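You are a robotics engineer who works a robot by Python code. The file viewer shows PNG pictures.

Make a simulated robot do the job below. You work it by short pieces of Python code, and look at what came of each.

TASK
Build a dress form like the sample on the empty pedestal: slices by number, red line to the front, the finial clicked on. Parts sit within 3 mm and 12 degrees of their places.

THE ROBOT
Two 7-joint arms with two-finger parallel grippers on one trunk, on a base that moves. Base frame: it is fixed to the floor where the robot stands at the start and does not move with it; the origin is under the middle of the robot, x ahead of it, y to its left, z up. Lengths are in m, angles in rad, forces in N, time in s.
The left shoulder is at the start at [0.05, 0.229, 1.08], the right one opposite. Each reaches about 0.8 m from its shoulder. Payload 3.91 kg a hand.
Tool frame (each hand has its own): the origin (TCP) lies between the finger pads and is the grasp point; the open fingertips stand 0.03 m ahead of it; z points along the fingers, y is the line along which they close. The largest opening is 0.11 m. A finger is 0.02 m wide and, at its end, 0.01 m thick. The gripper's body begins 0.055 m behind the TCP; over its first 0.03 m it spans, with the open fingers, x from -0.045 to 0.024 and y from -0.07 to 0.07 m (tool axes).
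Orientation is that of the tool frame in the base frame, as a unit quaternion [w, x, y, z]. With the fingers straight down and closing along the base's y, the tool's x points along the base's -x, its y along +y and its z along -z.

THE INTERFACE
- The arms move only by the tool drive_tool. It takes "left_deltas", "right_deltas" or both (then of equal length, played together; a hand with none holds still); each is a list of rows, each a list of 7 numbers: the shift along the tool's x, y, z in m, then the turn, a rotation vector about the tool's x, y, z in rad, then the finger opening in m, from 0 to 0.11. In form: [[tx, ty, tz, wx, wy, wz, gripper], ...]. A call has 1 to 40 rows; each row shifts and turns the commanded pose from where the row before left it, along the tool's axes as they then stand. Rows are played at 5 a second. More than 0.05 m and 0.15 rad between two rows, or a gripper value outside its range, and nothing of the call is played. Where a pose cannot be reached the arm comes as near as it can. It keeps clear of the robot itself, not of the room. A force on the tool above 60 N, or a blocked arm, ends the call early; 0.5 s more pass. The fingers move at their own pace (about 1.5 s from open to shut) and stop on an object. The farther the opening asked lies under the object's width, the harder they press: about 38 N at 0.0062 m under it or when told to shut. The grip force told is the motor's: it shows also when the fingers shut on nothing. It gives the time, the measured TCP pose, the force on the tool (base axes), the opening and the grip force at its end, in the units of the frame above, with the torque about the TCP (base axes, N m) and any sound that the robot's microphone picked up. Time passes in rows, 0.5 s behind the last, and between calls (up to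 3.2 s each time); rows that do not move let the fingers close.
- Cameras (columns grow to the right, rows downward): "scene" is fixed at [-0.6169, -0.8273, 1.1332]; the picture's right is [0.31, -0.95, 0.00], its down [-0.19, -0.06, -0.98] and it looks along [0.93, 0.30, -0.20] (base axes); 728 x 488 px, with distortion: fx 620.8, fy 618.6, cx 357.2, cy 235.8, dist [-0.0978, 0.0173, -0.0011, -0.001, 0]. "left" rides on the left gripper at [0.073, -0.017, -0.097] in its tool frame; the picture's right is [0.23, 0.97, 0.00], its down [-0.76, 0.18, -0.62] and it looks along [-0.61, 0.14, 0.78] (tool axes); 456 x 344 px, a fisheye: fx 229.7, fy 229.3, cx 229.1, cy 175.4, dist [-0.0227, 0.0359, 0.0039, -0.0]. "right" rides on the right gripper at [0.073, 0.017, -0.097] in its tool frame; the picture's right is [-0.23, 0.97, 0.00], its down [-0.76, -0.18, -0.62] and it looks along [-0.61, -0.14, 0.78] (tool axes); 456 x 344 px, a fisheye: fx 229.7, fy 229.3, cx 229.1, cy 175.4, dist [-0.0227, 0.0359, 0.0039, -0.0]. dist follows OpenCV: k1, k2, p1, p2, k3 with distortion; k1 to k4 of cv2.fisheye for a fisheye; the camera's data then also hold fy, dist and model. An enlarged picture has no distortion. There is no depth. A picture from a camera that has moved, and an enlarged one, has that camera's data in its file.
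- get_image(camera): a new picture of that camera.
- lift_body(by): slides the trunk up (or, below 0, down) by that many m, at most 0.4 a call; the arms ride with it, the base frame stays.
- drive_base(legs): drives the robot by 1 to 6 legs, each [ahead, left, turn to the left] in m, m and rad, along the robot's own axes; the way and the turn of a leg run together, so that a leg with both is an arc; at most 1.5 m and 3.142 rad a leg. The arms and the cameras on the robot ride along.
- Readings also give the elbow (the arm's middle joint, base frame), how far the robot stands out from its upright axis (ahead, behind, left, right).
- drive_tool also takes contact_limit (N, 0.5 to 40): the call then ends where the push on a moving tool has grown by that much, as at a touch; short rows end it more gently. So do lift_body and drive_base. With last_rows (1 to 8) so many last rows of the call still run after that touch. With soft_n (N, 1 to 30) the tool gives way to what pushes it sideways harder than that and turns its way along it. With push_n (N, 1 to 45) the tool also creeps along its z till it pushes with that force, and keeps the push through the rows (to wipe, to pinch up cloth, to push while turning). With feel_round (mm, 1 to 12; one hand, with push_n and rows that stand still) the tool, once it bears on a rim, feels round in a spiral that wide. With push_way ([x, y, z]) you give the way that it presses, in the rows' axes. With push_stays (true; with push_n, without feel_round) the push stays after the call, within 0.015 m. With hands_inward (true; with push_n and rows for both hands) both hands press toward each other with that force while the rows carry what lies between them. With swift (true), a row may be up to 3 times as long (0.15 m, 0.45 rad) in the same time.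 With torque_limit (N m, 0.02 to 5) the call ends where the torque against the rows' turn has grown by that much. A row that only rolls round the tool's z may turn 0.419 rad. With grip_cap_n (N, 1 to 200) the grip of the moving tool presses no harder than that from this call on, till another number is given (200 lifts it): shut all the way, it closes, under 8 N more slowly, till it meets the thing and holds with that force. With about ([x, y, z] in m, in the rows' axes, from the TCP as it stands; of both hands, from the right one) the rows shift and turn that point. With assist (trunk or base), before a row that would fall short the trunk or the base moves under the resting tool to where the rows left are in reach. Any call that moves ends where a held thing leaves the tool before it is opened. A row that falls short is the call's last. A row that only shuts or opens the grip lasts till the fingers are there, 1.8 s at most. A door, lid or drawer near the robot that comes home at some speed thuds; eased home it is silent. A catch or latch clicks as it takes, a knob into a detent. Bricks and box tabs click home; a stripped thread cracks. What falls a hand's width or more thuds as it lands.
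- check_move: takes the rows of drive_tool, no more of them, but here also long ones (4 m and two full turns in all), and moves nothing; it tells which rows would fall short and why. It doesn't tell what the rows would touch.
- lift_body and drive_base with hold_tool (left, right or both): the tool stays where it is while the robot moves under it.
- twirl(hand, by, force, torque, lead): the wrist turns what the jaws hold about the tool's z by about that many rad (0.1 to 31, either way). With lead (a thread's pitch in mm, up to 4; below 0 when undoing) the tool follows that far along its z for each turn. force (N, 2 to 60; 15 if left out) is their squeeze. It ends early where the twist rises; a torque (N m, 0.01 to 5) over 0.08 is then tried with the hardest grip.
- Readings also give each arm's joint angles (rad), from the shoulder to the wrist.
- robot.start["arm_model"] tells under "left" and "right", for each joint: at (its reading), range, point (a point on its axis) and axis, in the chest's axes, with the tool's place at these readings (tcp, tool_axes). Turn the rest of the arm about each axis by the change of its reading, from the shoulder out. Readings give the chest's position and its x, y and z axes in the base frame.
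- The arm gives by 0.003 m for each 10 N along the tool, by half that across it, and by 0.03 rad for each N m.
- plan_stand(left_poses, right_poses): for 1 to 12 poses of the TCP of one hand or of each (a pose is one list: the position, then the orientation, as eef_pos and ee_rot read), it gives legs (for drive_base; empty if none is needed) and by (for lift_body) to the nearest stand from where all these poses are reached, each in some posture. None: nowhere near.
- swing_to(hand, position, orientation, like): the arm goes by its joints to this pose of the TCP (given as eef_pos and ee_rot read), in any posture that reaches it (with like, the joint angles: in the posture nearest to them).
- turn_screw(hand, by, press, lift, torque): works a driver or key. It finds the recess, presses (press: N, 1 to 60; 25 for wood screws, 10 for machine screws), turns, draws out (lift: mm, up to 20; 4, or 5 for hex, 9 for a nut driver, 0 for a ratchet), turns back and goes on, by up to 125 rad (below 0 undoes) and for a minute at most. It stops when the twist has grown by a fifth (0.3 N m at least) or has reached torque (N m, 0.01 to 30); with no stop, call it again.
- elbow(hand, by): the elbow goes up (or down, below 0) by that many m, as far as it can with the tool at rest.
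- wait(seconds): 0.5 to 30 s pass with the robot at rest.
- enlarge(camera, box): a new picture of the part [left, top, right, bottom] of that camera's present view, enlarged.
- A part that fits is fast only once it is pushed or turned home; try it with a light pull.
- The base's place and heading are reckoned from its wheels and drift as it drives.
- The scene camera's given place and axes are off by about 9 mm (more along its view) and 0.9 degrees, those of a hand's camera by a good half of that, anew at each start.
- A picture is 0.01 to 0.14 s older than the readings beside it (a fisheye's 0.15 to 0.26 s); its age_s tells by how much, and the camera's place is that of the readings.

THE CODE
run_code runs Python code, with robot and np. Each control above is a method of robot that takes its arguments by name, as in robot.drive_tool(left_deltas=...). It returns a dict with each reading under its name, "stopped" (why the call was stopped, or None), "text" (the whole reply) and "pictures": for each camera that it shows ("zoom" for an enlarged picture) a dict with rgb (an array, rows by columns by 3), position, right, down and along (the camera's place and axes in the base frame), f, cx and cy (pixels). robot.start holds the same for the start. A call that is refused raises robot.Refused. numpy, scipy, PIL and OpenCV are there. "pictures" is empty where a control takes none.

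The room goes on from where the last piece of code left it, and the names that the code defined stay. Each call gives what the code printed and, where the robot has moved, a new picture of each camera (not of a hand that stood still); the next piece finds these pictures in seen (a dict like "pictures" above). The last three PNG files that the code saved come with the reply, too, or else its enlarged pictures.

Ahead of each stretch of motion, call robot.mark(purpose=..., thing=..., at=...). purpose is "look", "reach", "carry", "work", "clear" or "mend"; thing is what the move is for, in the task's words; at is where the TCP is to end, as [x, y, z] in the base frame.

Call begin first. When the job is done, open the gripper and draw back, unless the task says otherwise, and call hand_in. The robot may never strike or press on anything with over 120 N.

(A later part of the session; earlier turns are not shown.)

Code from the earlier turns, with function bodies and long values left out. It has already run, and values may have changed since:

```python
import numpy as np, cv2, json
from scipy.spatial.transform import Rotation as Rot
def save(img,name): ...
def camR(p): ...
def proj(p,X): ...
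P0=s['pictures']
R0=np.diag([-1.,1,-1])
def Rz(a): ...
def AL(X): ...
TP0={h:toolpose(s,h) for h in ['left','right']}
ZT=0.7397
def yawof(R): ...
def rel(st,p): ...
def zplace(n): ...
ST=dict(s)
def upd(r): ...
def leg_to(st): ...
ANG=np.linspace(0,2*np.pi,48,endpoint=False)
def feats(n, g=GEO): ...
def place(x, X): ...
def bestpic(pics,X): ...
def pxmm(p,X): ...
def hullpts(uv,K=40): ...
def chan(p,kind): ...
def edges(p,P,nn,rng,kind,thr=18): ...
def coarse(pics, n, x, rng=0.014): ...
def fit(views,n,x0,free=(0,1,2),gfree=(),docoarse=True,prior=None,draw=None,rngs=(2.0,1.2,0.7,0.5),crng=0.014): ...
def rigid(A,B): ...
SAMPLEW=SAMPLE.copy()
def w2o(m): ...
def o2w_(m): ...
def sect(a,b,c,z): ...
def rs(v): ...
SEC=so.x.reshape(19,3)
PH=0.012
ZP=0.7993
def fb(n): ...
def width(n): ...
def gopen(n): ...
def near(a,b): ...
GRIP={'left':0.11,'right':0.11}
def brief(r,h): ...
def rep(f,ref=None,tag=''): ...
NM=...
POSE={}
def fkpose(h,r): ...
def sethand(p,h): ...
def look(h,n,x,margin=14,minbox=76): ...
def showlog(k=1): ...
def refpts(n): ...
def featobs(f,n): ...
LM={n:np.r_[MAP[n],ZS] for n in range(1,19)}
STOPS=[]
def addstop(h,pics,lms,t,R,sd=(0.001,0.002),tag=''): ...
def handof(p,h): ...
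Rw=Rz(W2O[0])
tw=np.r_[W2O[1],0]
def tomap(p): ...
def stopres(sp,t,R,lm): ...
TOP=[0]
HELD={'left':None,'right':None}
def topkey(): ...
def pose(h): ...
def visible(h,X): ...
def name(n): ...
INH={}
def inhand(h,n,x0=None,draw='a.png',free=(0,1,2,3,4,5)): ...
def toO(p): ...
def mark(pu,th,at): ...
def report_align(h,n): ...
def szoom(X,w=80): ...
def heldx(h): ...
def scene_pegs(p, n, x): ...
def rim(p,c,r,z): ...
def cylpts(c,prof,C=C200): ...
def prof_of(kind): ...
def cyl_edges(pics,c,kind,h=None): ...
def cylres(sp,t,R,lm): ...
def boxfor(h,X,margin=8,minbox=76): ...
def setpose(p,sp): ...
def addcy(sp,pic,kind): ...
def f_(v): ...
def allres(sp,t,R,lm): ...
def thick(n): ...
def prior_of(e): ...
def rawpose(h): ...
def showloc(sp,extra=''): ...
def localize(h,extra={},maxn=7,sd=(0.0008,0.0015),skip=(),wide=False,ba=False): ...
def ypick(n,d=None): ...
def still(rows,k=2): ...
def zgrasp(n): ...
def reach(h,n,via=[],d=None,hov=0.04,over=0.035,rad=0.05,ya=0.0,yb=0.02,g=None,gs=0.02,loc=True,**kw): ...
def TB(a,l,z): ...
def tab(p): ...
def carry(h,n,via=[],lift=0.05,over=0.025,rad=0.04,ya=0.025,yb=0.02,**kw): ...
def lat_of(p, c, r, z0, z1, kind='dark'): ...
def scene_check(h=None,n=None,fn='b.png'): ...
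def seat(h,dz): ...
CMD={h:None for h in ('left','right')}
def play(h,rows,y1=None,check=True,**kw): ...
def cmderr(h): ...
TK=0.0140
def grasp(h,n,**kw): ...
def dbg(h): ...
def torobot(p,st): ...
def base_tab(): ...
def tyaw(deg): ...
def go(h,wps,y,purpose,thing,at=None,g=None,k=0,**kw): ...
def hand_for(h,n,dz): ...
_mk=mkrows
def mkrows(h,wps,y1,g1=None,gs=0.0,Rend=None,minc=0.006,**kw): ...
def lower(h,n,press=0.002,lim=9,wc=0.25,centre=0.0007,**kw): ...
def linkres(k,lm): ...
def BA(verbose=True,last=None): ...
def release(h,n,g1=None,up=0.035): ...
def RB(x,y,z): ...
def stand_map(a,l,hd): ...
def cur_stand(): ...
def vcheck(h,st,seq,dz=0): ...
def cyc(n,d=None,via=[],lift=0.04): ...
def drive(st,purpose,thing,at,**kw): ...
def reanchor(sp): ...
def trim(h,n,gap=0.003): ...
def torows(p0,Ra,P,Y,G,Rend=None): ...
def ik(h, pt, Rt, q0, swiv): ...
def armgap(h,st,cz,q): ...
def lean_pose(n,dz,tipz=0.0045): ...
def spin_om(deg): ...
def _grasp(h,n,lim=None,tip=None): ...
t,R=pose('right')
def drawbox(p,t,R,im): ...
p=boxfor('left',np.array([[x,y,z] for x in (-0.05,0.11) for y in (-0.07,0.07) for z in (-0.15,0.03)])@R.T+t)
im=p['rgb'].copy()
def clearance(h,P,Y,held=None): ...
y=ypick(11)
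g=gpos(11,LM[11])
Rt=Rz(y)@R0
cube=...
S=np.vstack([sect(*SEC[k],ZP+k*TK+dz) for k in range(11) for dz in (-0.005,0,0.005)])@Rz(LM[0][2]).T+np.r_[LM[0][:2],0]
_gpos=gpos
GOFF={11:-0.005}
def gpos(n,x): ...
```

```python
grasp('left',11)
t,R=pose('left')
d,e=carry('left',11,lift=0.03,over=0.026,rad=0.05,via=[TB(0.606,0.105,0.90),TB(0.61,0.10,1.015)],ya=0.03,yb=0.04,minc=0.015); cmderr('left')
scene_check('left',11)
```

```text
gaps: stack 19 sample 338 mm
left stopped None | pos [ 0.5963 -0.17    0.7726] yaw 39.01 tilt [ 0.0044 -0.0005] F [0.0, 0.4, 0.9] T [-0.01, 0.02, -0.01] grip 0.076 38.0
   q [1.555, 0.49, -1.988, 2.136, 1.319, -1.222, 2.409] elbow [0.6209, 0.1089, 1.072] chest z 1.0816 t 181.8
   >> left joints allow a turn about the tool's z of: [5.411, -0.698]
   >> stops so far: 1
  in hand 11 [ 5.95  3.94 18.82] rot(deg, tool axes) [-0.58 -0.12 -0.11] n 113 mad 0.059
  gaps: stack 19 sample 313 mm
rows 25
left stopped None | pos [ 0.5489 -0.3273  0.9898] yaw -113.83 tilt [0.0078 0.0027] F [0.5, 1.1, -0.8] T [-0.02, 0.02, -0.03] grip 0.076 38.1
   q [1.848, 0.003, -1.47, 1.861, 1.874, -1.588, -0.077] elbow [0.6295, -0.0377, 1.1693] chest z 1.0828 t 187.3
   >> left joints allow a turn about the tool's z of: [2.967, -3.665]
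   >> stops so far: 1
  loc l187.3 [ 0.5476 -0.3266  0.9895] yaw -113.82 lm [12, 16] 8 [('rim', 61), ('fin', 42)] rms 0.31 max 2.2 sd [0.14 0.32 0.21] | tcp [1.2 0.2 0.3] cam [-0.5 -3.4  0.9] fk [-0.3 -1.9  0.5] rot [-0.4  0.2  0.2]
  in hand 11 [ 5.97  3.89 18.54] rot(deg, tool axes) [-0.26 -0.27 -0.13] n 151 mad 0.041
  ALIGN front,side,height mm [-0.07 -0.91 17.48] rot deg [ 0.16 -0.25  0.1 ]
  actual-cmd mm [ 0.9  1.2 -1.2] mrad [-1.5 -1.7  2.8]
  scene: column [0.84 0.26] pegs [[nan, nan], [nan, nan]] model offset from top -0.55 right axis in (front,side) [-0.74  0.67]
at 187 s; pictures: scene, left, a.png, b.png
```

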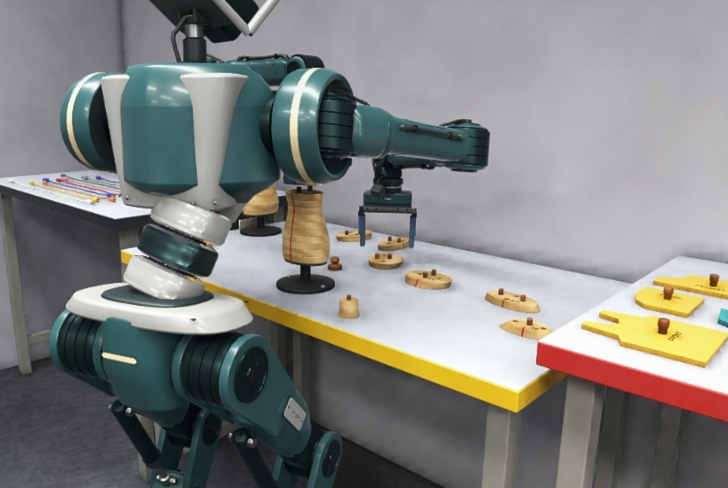

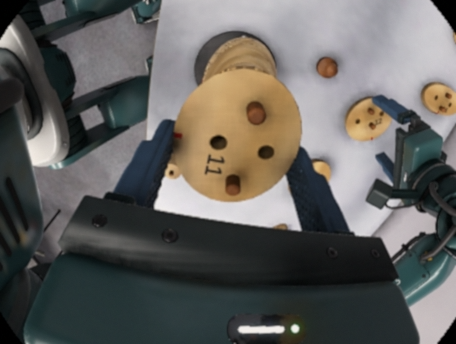

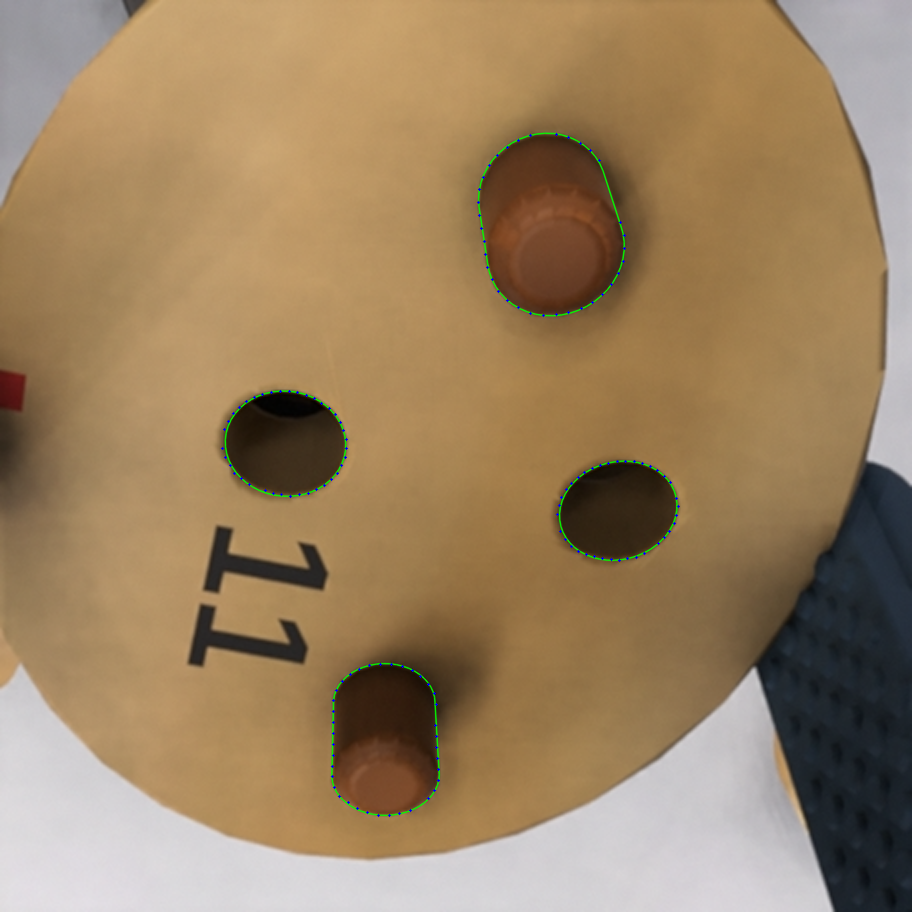

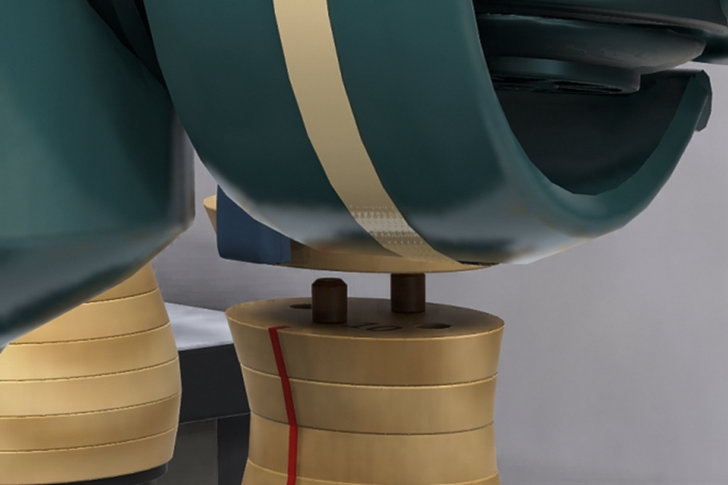

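```python
d,e=lower('left',11)
scene_check('left',11)
if -0.0012<d[2]<0.0007:
    release('left',11,g1=0.095); cmderr('left')
    t,R=pose('left')
    reach('left',13,d=-205,via=[t+[0.004,0.01,0.008],TB(0.635,0.12,t[2])],over=0.05,ya=0.04,yb=0.03,rad=0.08); cmderr('left')
```

```text
left stopped None | pos [ 0.5471 -0.329   0.9728] yaw -114.24 tilt [0.0067 0.0043] F [-0.2, 1.0, 5.7] T [0.05, -0.05, -0.01] grip 0.076 38.1
   q [1.82, -0.003, -1.501, 1.878, 1.836, -1.564, -0.072] elbow [0.6339, -0.0423, 1.1605] chest z 1.0829 t 189.5
   >> left joints allow a turn about the tool's z of: [2.967, -3.665]
   >> stops so far: 1
  loc l189.5 [ 0.5466 -0.3275  0.9719] yaw -114.29 lm [12, 16] 8 [('rim', 58), ('fin', 43)] rms 0.32 max 1.8 sd [0.13 0.3  0.2 ] | tcp [ 0.5 -0.6  0.9] cam [ 0.4 -1.9  1.1] fk [-0.5 -1.5  0.7] rot [-0.6  1.2  0.5]
  in hand 11 [ 5.95  3.88 18.64] rot(deg, tool axes) [-0.29 -0.28 -0.1 ] n 148 mad 0.041
  ALIGN front,side,height mm [ 0.38  0.3  -0.19] rot deg [-0.01 -0.06 -0.39]
  scene: column [0.81 0.22] pegs [[1.25, -0.09], [nan, nan]] model offset from top -0.07 right axis in (front,side) [-0.74  0.67]
left stopped None | pos [ 0.5469 -0.3293  1.0053] yaw -114.34 tilt [0.0061 0.0016] F [-0.4, -0.6, 0.0] T [0.0, 0.02, 0.02] grip 0.0949 0.0
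   q [1.866, -0.002, -1.433, 1.843, 1.899, -1.621, -0.087] elbow [0.6298, -0.0445, 1.178] chest z 1.0828 t 191.7
   >> left joints allow a turn about the tool's z of: [2.967, -3.665]
   >> stops so far: 1
  BA rms 0.32 slice top z 0.7535 plate z 0.7997
  loc l191.7 [ 0.5466 -0.3279  1.0053] yaw -114.32 lm [12, 16, 111] 12 [('rim', 55), ('fin', 44)] rms 0.32 max 1.9 sd [0.05 0.09 0.14] | tcp [ 0.2 -0.4 -0. ] cam [-0.  -2.6  0.2] fk [-0.6 -1.5  0.9] rot [-1.2 -1.2  0.4]
  PLACED 11 front,side mm [ 0.6  -0.47] yaw -0.3 z over plate 153.51 free fit z 153.4 expected 154.0 tilt [ 0.03 -0.1 ]
  actual-cmd mm [ 0.1  1.  -0.5] mrad [-0.9 -3.2 -2.7]
  gaps: stack 27 sample 132 mm
rows 32
left stopped None | pos [0.7576 0.0894 0.8124] yaw 90.65 tilt [-0.0043  0.0042] F [1.3, 0.5, 0.0] T [0.03, 0.02, 0.02] grip 0.1073 0.1
   q [1.602, 1.054, -1.873, 1.649, 1.569, -1.295, 2.211] elbow [0.5134, 0.2425, 1.0855] chest z 1.0855 t 198.6
   >> left joints allow a turn about the tool's z of: [5.236, -0.698]
   >> stops so far: 1
  BA rms 0.32 slice top z 0.7535 plate z 0.7997
  loc l198.6 [0.757  0.0904 0.8128] yaw 90.71 lm [13] 4 [] rms 0.33 max 0.5 sd [0.11 0.17 0.33] | tcp [ 0.3  0.1 -0.4] cam [-1.8  0.5  1. ] fk [ 0.6 -1.2  0.3] rot [0.  0.2 0.1]
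  hover error mm [-0.9  0.5  0.3] 0.05
  actual-cmd mm [ 0.9  0.8 -0. ] mrad [-5.  -0.1 -1.9]
at 199 s; pictures: scene, left, b.png, a.png
```

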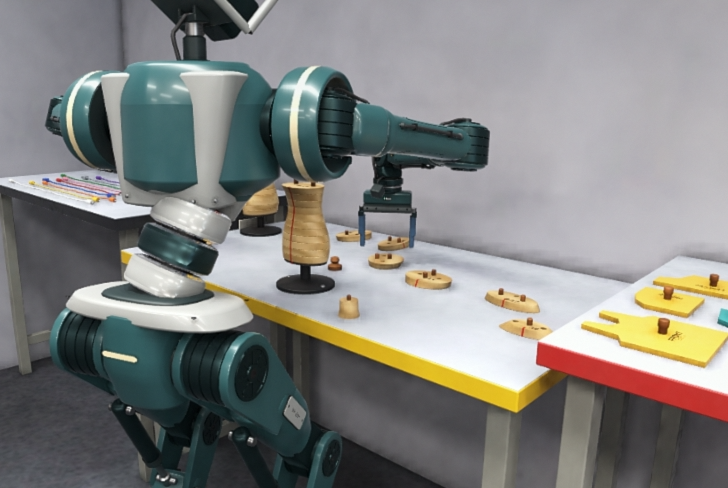

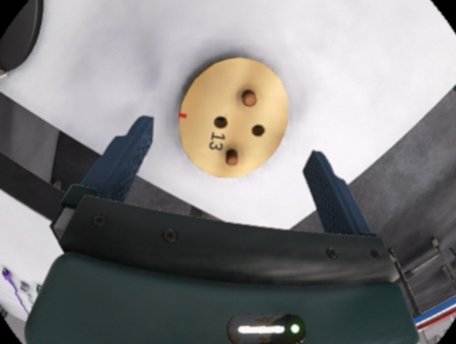

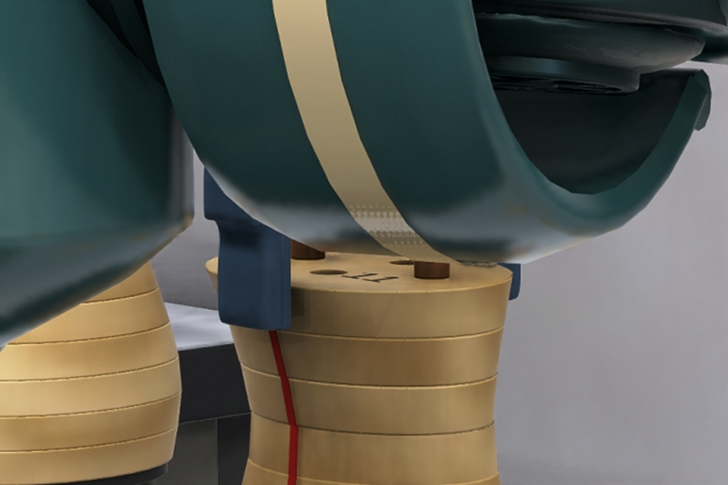

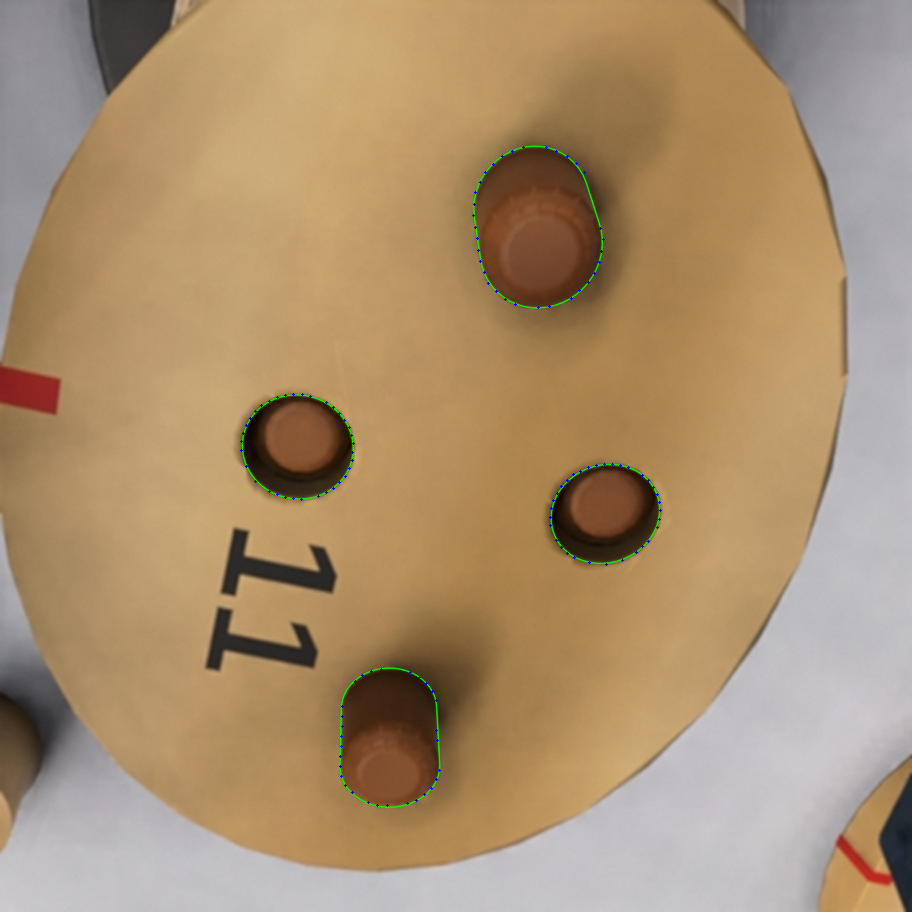

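```python
def armpath(h,P,Y,st=None,cz=None,q=None,sws=(-0.05,0.35),e=np.zeros(3)):
    st=cur_stand() if st is None else st; cz=ST['chest position'][2] if cz is None else cz; worst=np.array([9.,9.])
    for sw in sws:
        qq=np.array(ST[h+'_joint angles']) if q is None else q
        for i in list(range(0,len(P),2))+[len(P)-1]:
            qq,er=ik(h,Rz(-st[2])@(P[i]-[st[0],st[1],cz]),Rz(Y[i]-st[2])@R0@Rot.from_rotvec(e).as_matrix(),qq,sw); worst=np.minimum(worst,armgap(h,st,cz,qq)[0])
    return worst
def mkrows(h,wps,y1,g1=None,gs=0.0,Rend=None,minc=0.006,**kw):
    rows,P,Y=_mk(h,wps,y1,g1=g1,gs=gs,Rend=Rend,**kw); a,b=clearance(h,P,Y,HELD[h]); c=armpath(h,P,Y)
    print(f'  gaps: stack {a*1e3:.0f} sample {b*1e3:.0f} mm; arm',c)
    if a<minc or b<0.02 or c.min()<0.02: raise RuntimeError('path too near')
    return rows,P,Y
localize('right')
grasp('right',12)
d,e=carry('right',12,lift=0.06,over=0.026,rad=0.06,via=[TB(0.79,-0.069,1.03)],ya=0.03,yb=0.04,minc=0.015); cmderr('right')
```

```text
loc r198.6 [ 0.7813 -0.4342  0.814 ] yaw 12.98 lm [12] 4 [('fin', 37)] rms 0.29 max 1.5 sd [0.13 0.09 0.17] | tcp [0.2 0.2 0.3] cam [ 0.4 -0.8  2.3] fk [-0.4 -2.1 -0. ] rot [ 0.3  0.7 -0.5]
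  gaps: stack 112 sample 369 mm; arm [0.155 0.389]
right stopped None | pos [ 0.7811 -0.4351  0.7734] yaw 12.97 tilt [-0.0015 -0.0042] F [0.5, -0.6, 0.2] T [-0.03, 0.0, 0.01] grip 0.0841 38.2
   q [1.333, 0.621, -1.606, 1.473, -1.751, 1.379, -2.529] elbow [0.5665, -0.6424, 1.0214] chest z 1.0855 t 201.3
   >> right joints allow a turn about the tool's z of: [5.585, -0.349]
   >> stops so far: 1
  in hand 12 [-0.6   5.96 18.93] rot(deg, tool axes) [ 0.09  0.1  -0.1 ] n 125 mad 0.046
  gaps: stack 31 sample 368 mm; arm [0.155 0.389]
rows 22
right stopped None | pos [ 0.5463 -0.3224  1.0047] yaw -114.24 tilt [-0.0034 -0.0022] F [0.4, -0.6, -1.2] T [0.01, 0.02, 0.02] grip 0.0841 38.2
   q [1.937, 0.543, -1.475, 2.271, -1.147, 1.587, 0.562] elbow [0.5695, -0.6203, 1.1836] chest z 1.0818 t 206.2
   >> right joints allow a turn about the tool's z of: [3.316, -3.665]
   >> stops so far: 1
  loc r206.2 [ 0.5458 -0.3203  1.004 ] yaw -114.23 lm [14] 3 [('rim', 44), ('fin', 53)] rms 0.29 max 1.1 sd [0.35 0.26 0.27] | tcp [ 0.4 -1.1  0.7] cam [-1.4  0.6  1.1] fk [-0.2 -1.1 -0. ] rot [0.7 0.2 0.7]
  in hand 12 [-0.57  5.92 18.97] rot(deg, tool axes) [ 0.26 -0.11 -0.04] n 148 mad 0.037
  ALIGN front,side,height mm [ 1.43  0.53 17.84] rot deg [ 0.32 -0.08 -0.03]
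  actual-cmd mm [-1.7 -0.1 -0.6] mrad [-2.4 -1.7 -3.1]
at 206 s; pictures: scene, right, a.png
```

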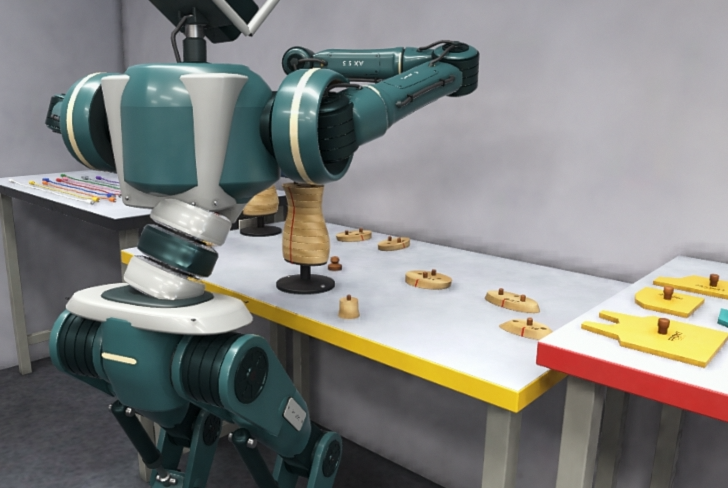

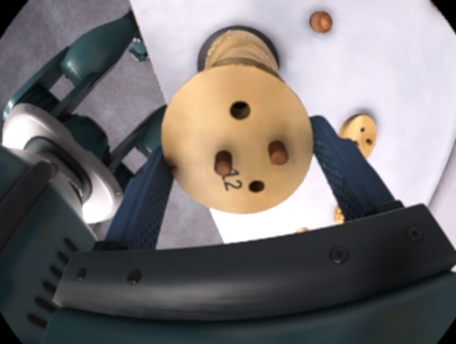

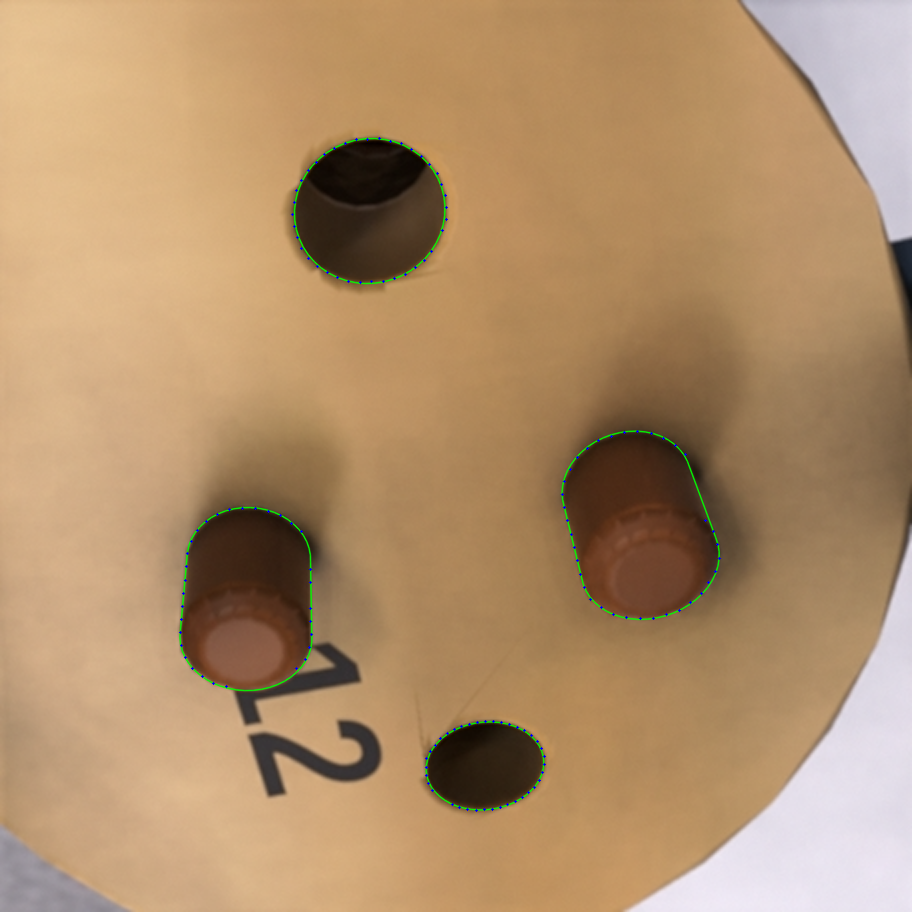

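```python
d,e=lower('right',12)
if -0.0012<d[2]<0.0007:
    release('right',12,g1=gopen(14)); cmderr('right')
    t,R=pose('right')
    reach('right',14,via=[t+[0.008,-0.007,0.008],TB(0.75,-0.168,t[2])],over=0.06,ya=0.04,yb=0.03,rad=0.07); cmderr('right')
```

```text
right stopped None | pos [ 0.5496 -0.3232  0.9865] yaw -113.83 tilt [0. 0.] F [-1.2, 1.8, 5.4] T [0.02, 0.08, -0.04] grip 0.0841 38.0
   q [1.899, 0.552, -1.506, 2.29, -1.206, 1.562, 0.557] elbow [0.5744, -0.6209, 1.1699] chest z 1.0819 t 208.4
   >> right joints allow a turn about the tool's z of: [3.316, -3.665]
   >> stops so far: 1
  loc r208.4 [ 0.5483 -0.3216  0.9862] yaw -113.76 lm [14] 2 [('rim', 44), ('fin', 48)] rms 0.27 max 1.2 sd [0.33 0.24 0.27] | tcp [ 1.2 -0.6  0.3] cam [-0.9 -0.2  2.2] fk [ 0.3 -0.7  0.1] rot [ 0.9 -0.3 -1.1]
  in hand 12 [-0.56  5.91 18.97] rot(deg, tool axes) [ 0.21 -0.06 -0.02] n 141 mad 0.041
  ALIGN front,side,height mm [-1.26  0.48  0.07] rot deg [ 0.08 -0.18  0.44]
right stopped None | pos [ 0.55   -0.3212  1.0206] yaw -113.83 tilt [-0.0017 -0.0011] F [0.5, 0.3, -0.4] T [0.01, -0.01, -0.01] grip 0.1044 0.0
   q [1.953, 0.545, -1.442, 2.239, -1.112, 1.62, 0.536] elbow [0.5664, -0.6198, 1.1865] chest z 1.0818 t 210.8
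   >> right joints allow a turn about the tool's z of: [3.142, -3.665]
   >> stops so far: 1
  BA rms 0.32 slice top z 0.7535 plate z 0.7997
  loc r210.8 [ 0.5491 -0.3211  1.0194] yaw -113.75 lm [17, 112] 8 [('rim', 47), ('fin', 54)] rms 0.23 max 1.1 sd [0.06 0.05 0.11] | tcp [0.8 0.8 1.2] cam [-1.6 -0.1  2. ] fk [ 0.1 -0.6  0.2] rot [-0.8  0.7 -0.7]
  PLACED 12 front,side mm [-0.83 -0.05] yaw 0.18 z over plate 167.51 free fit z 167.3 expected 168.0 tilt [ 0.08 -0.19]
  actual-cmd mm [ 0.1 -0.2 -0.2] mrad [ 0.7 -1.3  1.8]
  gaps: stack 21 sample 412 mm; arm [0.145 0.491]
rows 13
right stopped None | pos [ 0.6642 -0.5647  0.812 ] yaw -115.16 tilt [ 0.0021 -0.0034] F [-0.4, 0.7, 0.4] T [0.02, 0.08, -0.01] grip 0.1044 0.0
   q [1.466, 1.192, -1.716, 1.977, -1.703, 1.368, -0.365] elbow [0.44, -0.7525, 1.0648] chest z 1.0823 t 213.9
   >> right joints allow a turn about the tool's z of: [3.316, -2.618]
   >> stops so far: 1
  BA rms 0.32 slice top z 0.7535 plate z 0.7997
  loc r213.9 [ 0.664  -0.5634  0.8115] yaw -115.1 lm [14] 4 [] rms 0.36 max 0.6 sd [0.12 0.15 0.31] | tcp [ 0.3 -0.3  0.5] cam [-0.8  0.7  1.5] fk [-0.1 -1.  -0.2] rot [-0.3  0.2 -0.6]
  hover error mm [-0.1 -1.9 -1. ] 0.14
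  actual-cmd mm [ 0.7 -1.7 -1.2] mrad [-1.1  2.2  4.2]
at 214 s; pictures: scene, right, a.png
```

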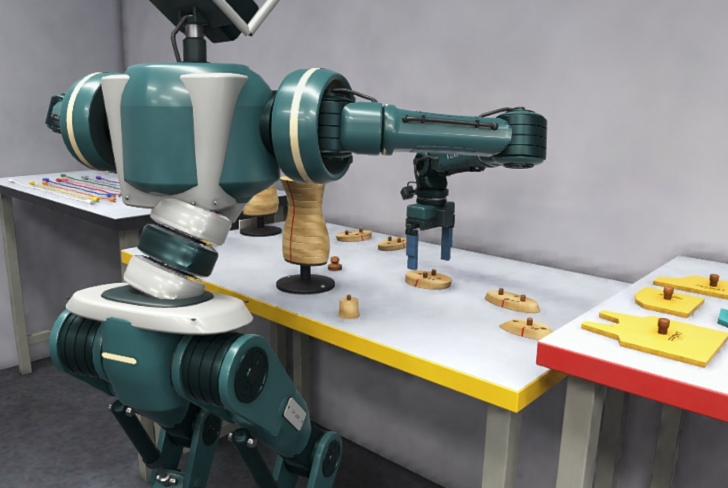

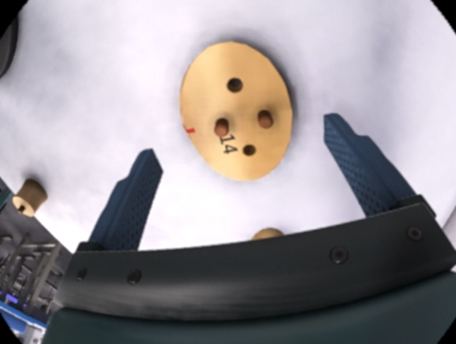

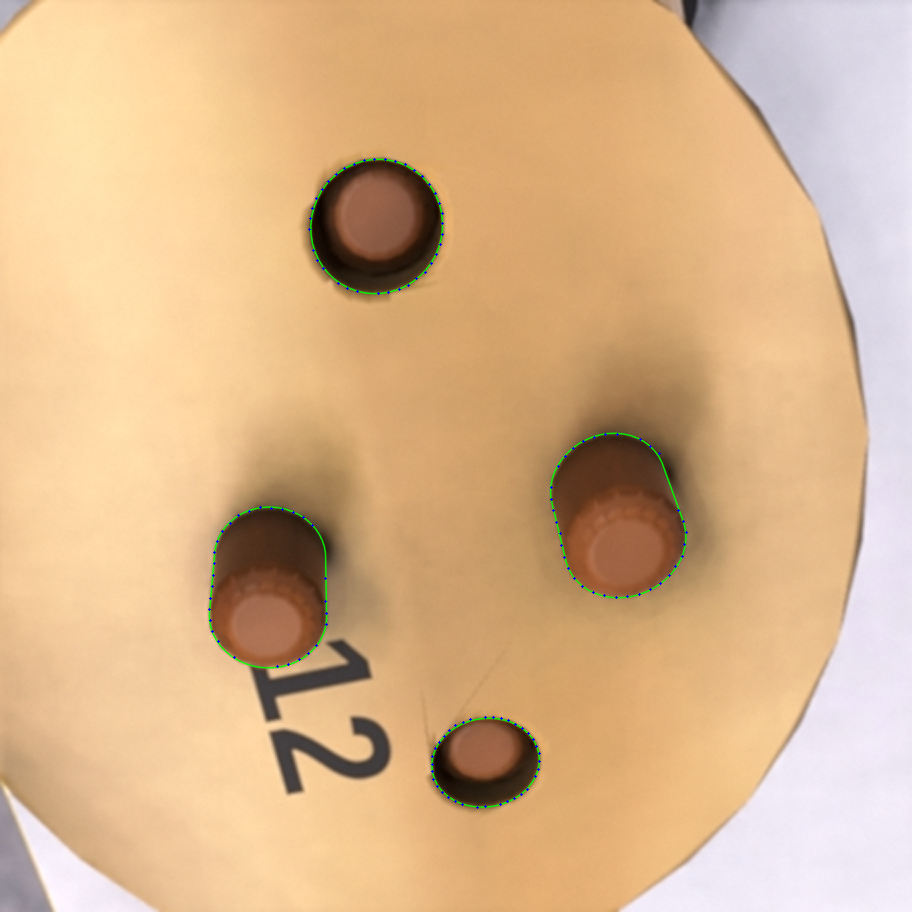

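```python
localize('left')
grasp('left',13)
d,e=carry('left',13,lift=0.08,over=0.026,rad=0.07,via=[TB(0.635,0.12,1.045)],ya=0.03,yb=0.05,minc=0.015); cmderr('left')
```

```text
loc l213.9 [0.7567 0.0903 0.813 ] yaw 90.71 lm [13] 4 [] rms 0.41 max 0.7 sd [0.11 0.17 0.34] | tcp [ 0.5  0.  -0.3] cam [-1.5  0.6  1.1] fk [ 1.  -0.2  0.5] rot [0.2 0.1 0.4]
  gaps: stack 317 sample 122 mm; arm [0.254 0.158]
left stopped None | pos [0.7581 0.0895 0.7724] yaw 90.65 tilt [ 0.0029 -0.0085] F [0.0, -0.1, -0.6] T [-0.03, 0.02, -0.01] grip 0.0843 37.5
   q [1.566, 1.014, -1.948, 1.609, 1.545, -1.192, 2.22] elbow [0.5217, 0.2395, 1.0726] chest z 1.0823 t 216.1
   >> left joints allow a turn about the tool's z of: [5.236, -0.698]
   >> stops so far: 1
  in hand 13 [ 0.86  5.7  18.18] rot(deg, tool axes) [-0.47  0.19  0.04] n 127 mad 0.048
  gaps: stack 31 sample 133 mm; arm [0.184 0.157]
rows 32
left stopped None | pos [ 0.5485 -0.3255  1.0153] yaw -113.83 tilt [ 0.0055 -0.0012] F [-0.7, 0.4, -0.7] T [-0.02, -0.02, 0.0] grip 0.0842 37.4
   q [1.909, 0.017, -1.436, 1.838, 1.941, -1.611, -0.098] elbow [0.6234, -0.0358, 1.1871] chest z 1.0812 t 223.0
   >> left joints allow a turn about the tool's z of: [2.967, -3.665]
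   >> stops so far: 1
  loc l223.0 [ 0.5488 -0.3241  1.0163] yaw -113.73 lm [16] 4 [('rim', 58), ('fin', 40)] rms 0.26 max 0.9 sd [0.19 0.39 0.29] | tcp [-0.4 -0.4 -1. ] cam [-0.5 -2.7  0.6] fk [-0.   0.2 -0.5] rot [-0.7 -0.4  0.2]
  in hand 13 [ 0.85  5.65 18.22] rot(deg, tool axes) [-0.17  0.23  0.07] n 148 mad 0.038
  ALIGN front,side,height mm [-0.88  0.64 16.82] rot deg [-0.2  -0.23 -0.1 ]
  actual-cmd mm [ 0.6 -1.6 -2.9] mrad [ 4.4 -3.2  2.1]
at 223 s; pictures: scene, left, a.png
```

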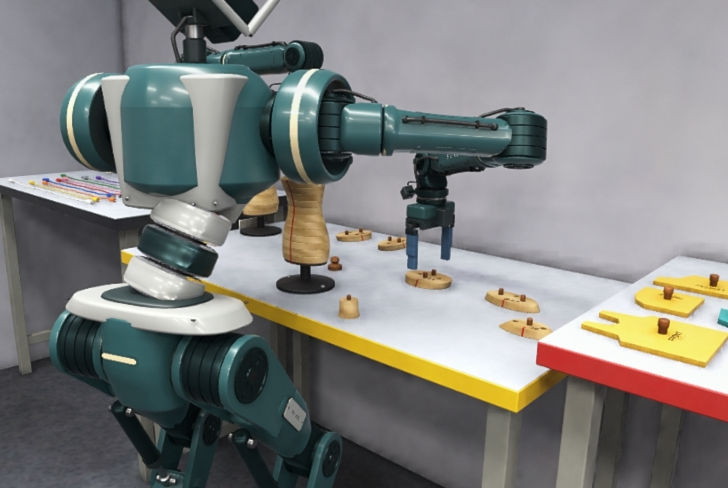

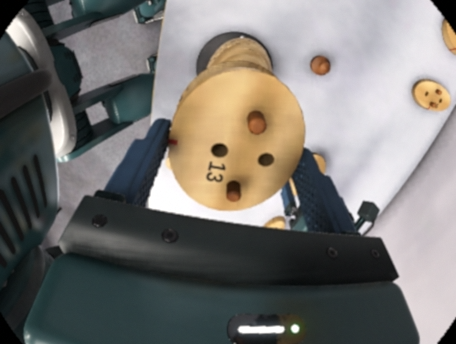

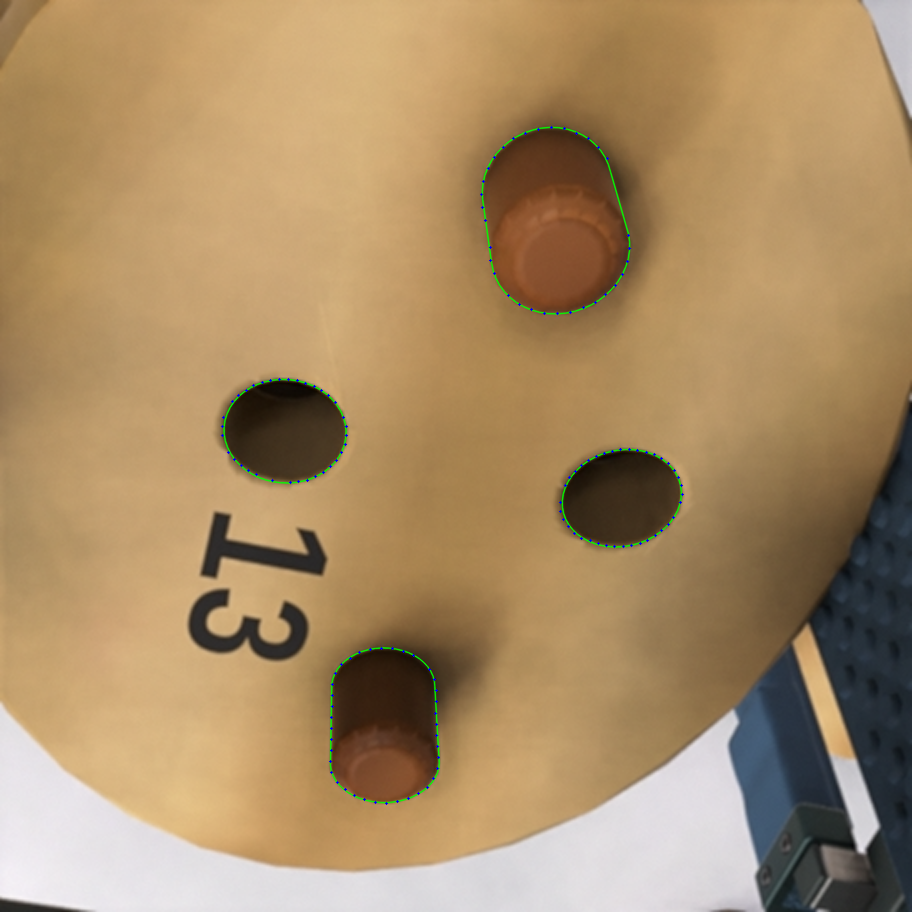

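```python
CMD['left']=(CMD['left'][0]*[1,1,0]+[0,0,pose('left')[0][2]],CMD['left'][1])
d,e=lower('left',13,wc=0.35,centre=0.0005)
if -0.0012<d[2]<0.0007:
    release('left',13,g1=0.102); cmderr('left')
    t,R=pose('left'); hd=base_tab()[1]
    go('left',[t+[0.004,0.01,0.008],TB(0.62,0.12,t[2]),RB(0.40,0.375,0.96)],ypick(15)+np.radians(hd+22),'reach','slice 15',g=gopen(15),gs=0.1,ya=0.04,rad=0.08)
```

```text
left stopped None | pos [ 0.548  -0.3239  0.9986] yaw -113.67 tilt [ 0.0033 -0.005 ] F [-0.4, 0.5, 5.3] T [-0.06, -0.01, -0.01] grip 0.0842 37.8
   q [1.881, 0.023, -1.463, 1.868, 1.906, -1.583, -0.086] elbow [0.6268, -0.0324, 1.1758] chest z 1.0813 t 225.2
   >> left joints allow a turn about the tool's z of: [2.967, -3.665]
   >> stops so far: 1
  loc l225.2 [ 0.5484 -0.3226  0.9994] yaw -113.66 lm [16] 4 [('rim', 60), ('fin', 43)] rms 0.25 max 0.7 sd [0.18 0.34 0.26] | tcp [-0.5 -0.4 -0.8] cam [-0.8 -1.5  0.3] fk [-0.3  0.3 -0.2] rot [-0.1  0.9 -0. ]
  in hand 13 [ 0.89  5.66 18.18] rot(deg, tool axes) [-0.17  0.19  0.08] n 149 mad 0.038
  ALIGN front,side,height mm [ 0.   -0.52 -0.05] rot deg [ 0.04 -0.04 -0.04]
left stopped None | pos [ 0.5489 -0.3242  1.032 ] yaw -114.08 tilt [0.0106 0.0021] F [-0.5, 0.6, -0.2] T [0.01, 0.03, -0.02] grip 0.1021 0.0
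   q [1.925, 0.017, -1.4, 1.817, 1.967, -1.649, -0.112] elbow [0.6217, -0.0368, 1.1918] chest z 1.0812 t 227.4
   >> left joints allow a turn about the tool's z of: [2.967, -3.665]
   >> stops so far: 1
  BA rms 0.31 slice top z 0.7535 plate z 0.7997
  loc l227.4 [ 0.5483 -0.3229  1.0319] yaw -114.14 lm [16, 113] 8 [('rim', 61), ('fin', 43)] rms 0.24 max 0.7 sd [0.05 0.11 0.16] | tcp [ 0.5 -0.4  0.1] cam [-0.4 -2.   1. ] fk [0.1 0.1 0.3] rot [-0.7  0.4  0.9]
  PLACED 13 front,side mm [-0.75 -0.57] yaw 0.15 z over plate 181.53 free fit z 181.45 expected 182.0 tilt [-0.03 -0.08]
  actual-cmd mm [ 0.9 -0.9 -0.5] mrad [ 7.6 -1.8 -3.8]
  gaps: stack 26 sample 230 mm; arm [0.184 0.264]
rows 21
left stopped None | pos [0.6841 0.1241 0.9584] yaw 12.74 tilt [ 0.0024 -0.0038] F [-0.1, -0.7, -0.4] T [-0.02, 0.02, -0.03] grip 0.0954 0.1
   q [1.824, 1.34, -1.646, 1.927, 1.684, -1.705, 0.848] elbow [0.4316, 0.285, 1.1061] chest z 1.084 t 232.1
   >> left joints allow a turn about the tool's z of: [3.84, -2.094]
   >> stops so far: 1
at 232 s; pictures: scene, left, a.png
```

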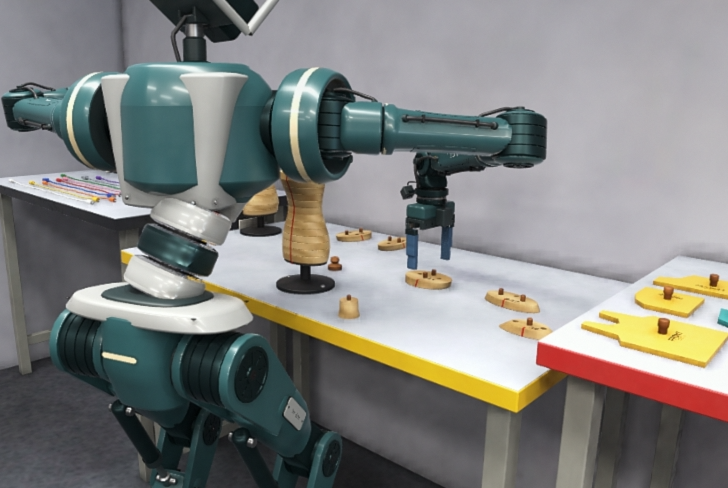

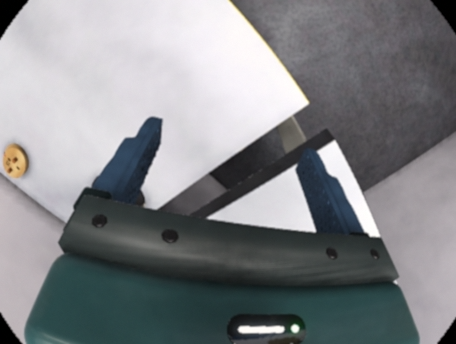

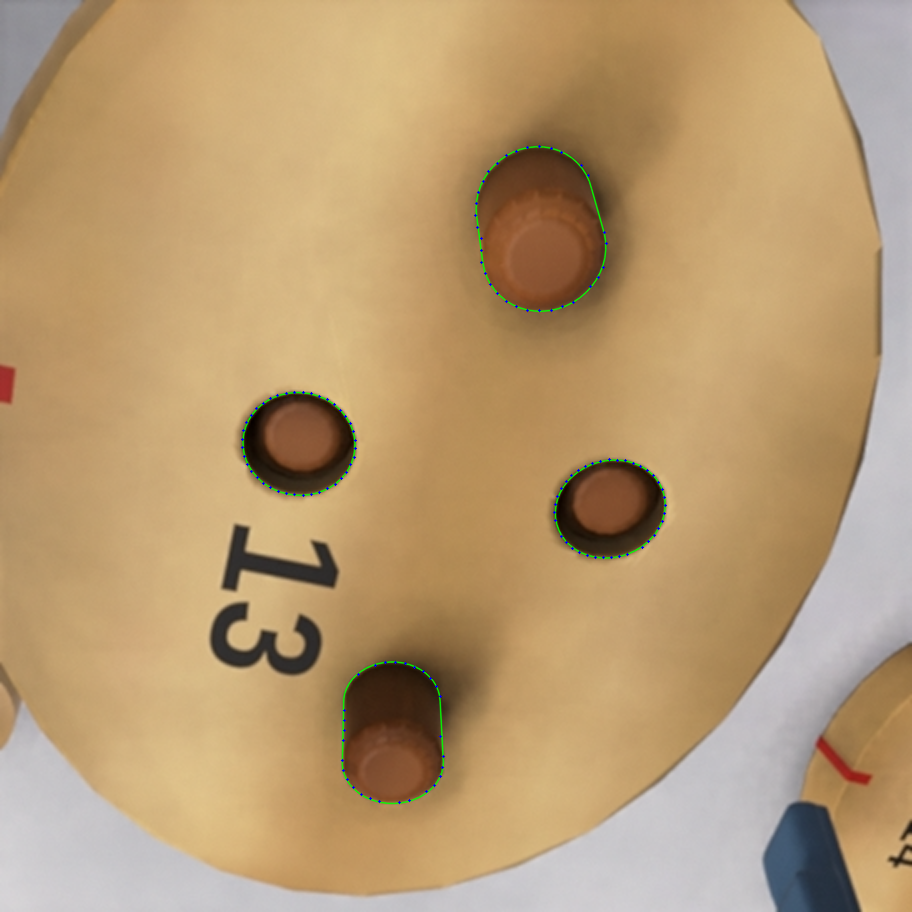

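```python
localize('right')
grasp('right',14)
d,e=carry('right',14,lift=0.10,over=0.026,rad=0.06,via=[TB(0.75,-0.168,1.06)],ya=0.03,yb=0.04,minc=0.015); cmderr('right')
```

```text
loc r232.1 [ 0.6642 -0.5632  0.8124] yaw -115.12 lm [14] 4 [] rms 0.45 max 0.8 sd [0.12 0.15 0.32] | tcp [ 1.5 -0.3  0.4] cam [-1.6 -0.4  0.9] fk [-0.9  0.1  0.6] rot [-0.3  0.3 -0.8]
  gaps: stack 147 sample 499 mm; arm [0.148 0.558]
right stopped None | pos [ 0.6633 -0.5611  0.7739] yaw -115.58 tilt [0.0046 0.0076] F [1.2, -0.5, 4.9] T [0.08, 0.17, 0.03] grip 0.0801 37.6
   q [1.386, 1.166, -1.74, 1.943, -1.765, 1.278, -0.347] elbow [0.4443, -0.7484, 1.0545] chest z 1.084 t 234.7
   >> right joints allow a turn about the tool's z of: [3.316, -2.618]
   >> stops so far: 1
  in hand 14 [-0.06  3.58 20.09] rot(deg, tool axes) [-1.43 -0.76 -0.54] n 130 mad 0.038
  gaps: stack 30 sample 415 mm; arm [0.14  0.496]
rows 15
right stopped stopped in row 4 (right hand): the held thing left the tool; the commanded pose is now the measured one | pos [ 0.6612 -0.5621  0.8083] yaw -115.73 tilt [0.012  0.0147] F [-0.6, 1.2, -0.2] T [-0.02, 0.01, -0.01] grip 0.0238 0.0
   q [1.426, 1.196, -1.684, 1.981, -1.705, 1.356, -0.358] elbow [0.4392, -0.7517, 1.0621] chest z 1.0841 t 235.9
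   >> right joints allow a turn about the tool's z of: [3.316, -2.618]
   >> stops so far: 1
   >> stopped in row 4 (right hand): the held thing left the tool; the commanded pose is now the measured one
  loc r235.9 [ 0.6608 -0.5603  0.8087] yaw -115.64 lm [] 0 [] rms 0.0 max 0.0 sd [0.8 0.8 0.8] | tcp [ 0.5 -0.8 -0.4] cam [-0.6  0.2  0.2] fk [0.1 0.3 0.1] rot [0. 0. 0.]
Traceback (most recent call last):
  File "code83", line 4, in <module>
    d,e=carry('right',14,lift=0.10,over=0.026,rad=0.06,via=[TB(0.75,-0.168,1.06)],ya=0.03,yb=0.04,minc=0.015); cmderr('right')
        ~~~~~^^^^^^^^^^^^^^^^^^^^^^^^^^^^^^^^^^^^^^^^^^^^^^^^^^^^^^^^^^^^^^^^^^^^^^^^^^^^^^^^^^^^^^^^^^^^^^^^
  File "code39", line 15, in carry
    localize(h); inhand(h,n); return report_align(h,n)
                 ~~~~~~^^^^^
  File "code29", line 8, in inhand
    x0=np.r_[x0,np.zeros(6-len(x0))]; v=look(h,n,x0); f=fit([v],n,x0,free=free,draw=draw,crng=0.008,rngs=(2.5,1.5,1.0,0.7),prior={3:0.003,4:0.05,5:0.05}); x=f['x']
                                                                                                                                                             ~^^^^^
TypeError: 'NoneType' object is not subscriptable
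at 236 s; pictures: scene, right, a.png
```

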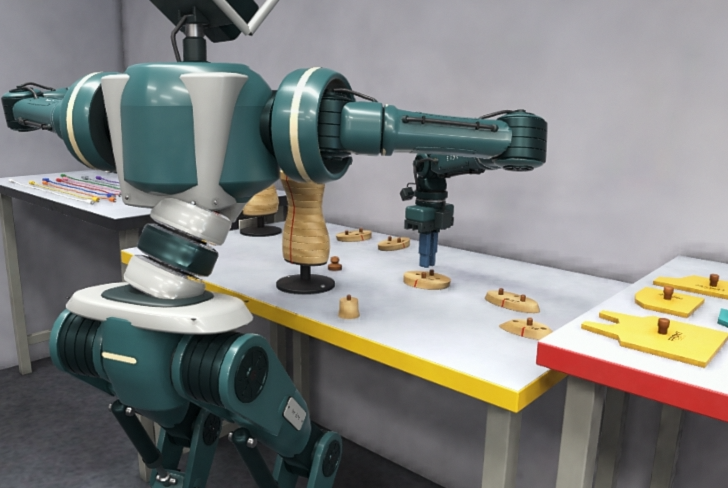

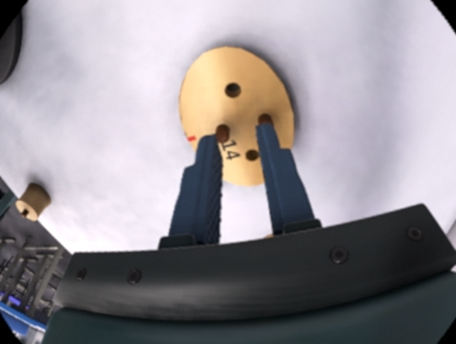

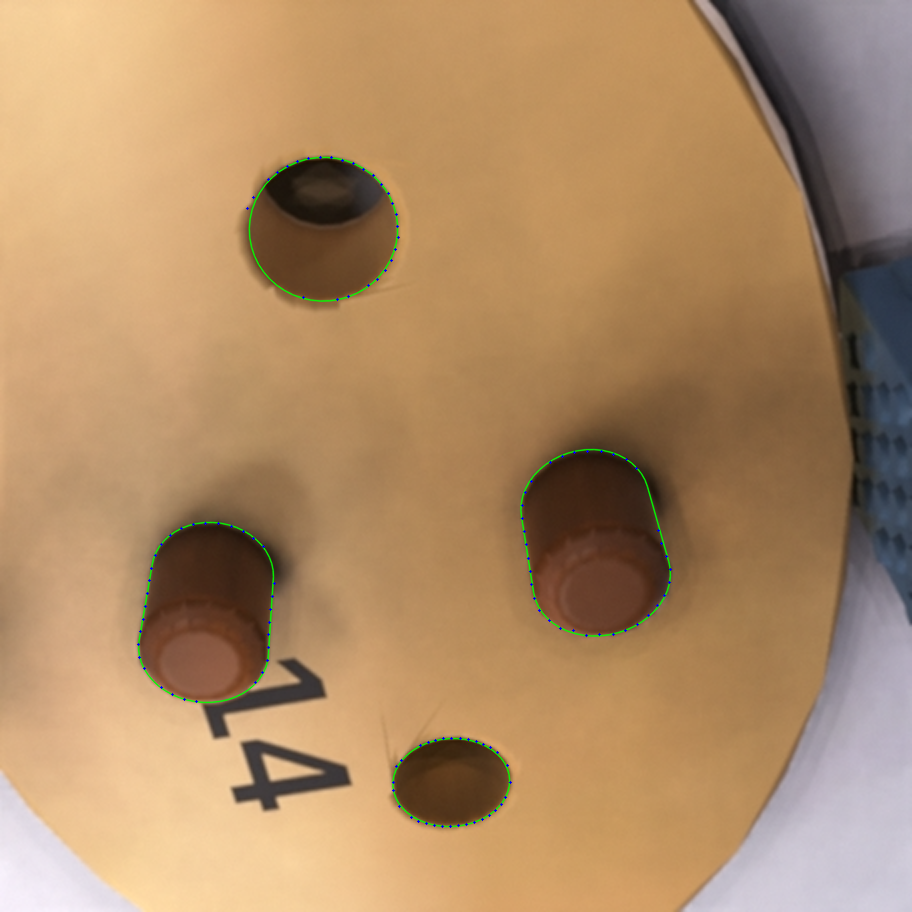

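```python
h='right'; HELD[h]=None; STOPS.pop(); CMD[h]=None
mark('mend','slice 14',np.r_[LM[14][:2],0.785])
r=play(h,[[0.,0,0,0,0,0,0.062]]+[[0.,0,0,0,0,0,0.062]],check=False)
x0=np.r_[LM[14],0,0]; v=look(h,14,x0,margin=22); f=fit([v],14,x0,free=(0,1,2,3,4,5),draw='a.png',prior={3:0.003,4:0.05,5:0.05}); rep(f,x0)
```

```text
right stopped None | pos [ 0.6607 -0.5602  0.8069] yaw -115.73 tilt [0.0137 0.0157] F [0.0, -0.2, 0.2] T [0.0, -0.02, 0.01] grip 0.0627 0.0
   q [1.424, 1.196, -1.684, 1.979, -1.705, 1.354, -0.36] elbow [0.4392, -0.7517, 1.0621] chest z 1.084 t 237.4
   >> right joints allow a turn about the tool's z of: [3.316, -2.618]
   >> stops so far: 1
 [ 0.664  -0.5608] yaw 157.73 z 0.754 tilt [ 0.0079 -0.0056] n 113 mad 0.034  d=(-4.56,2.84,3.01deg)
at 237 s; pictures: scene, right, a.png
```

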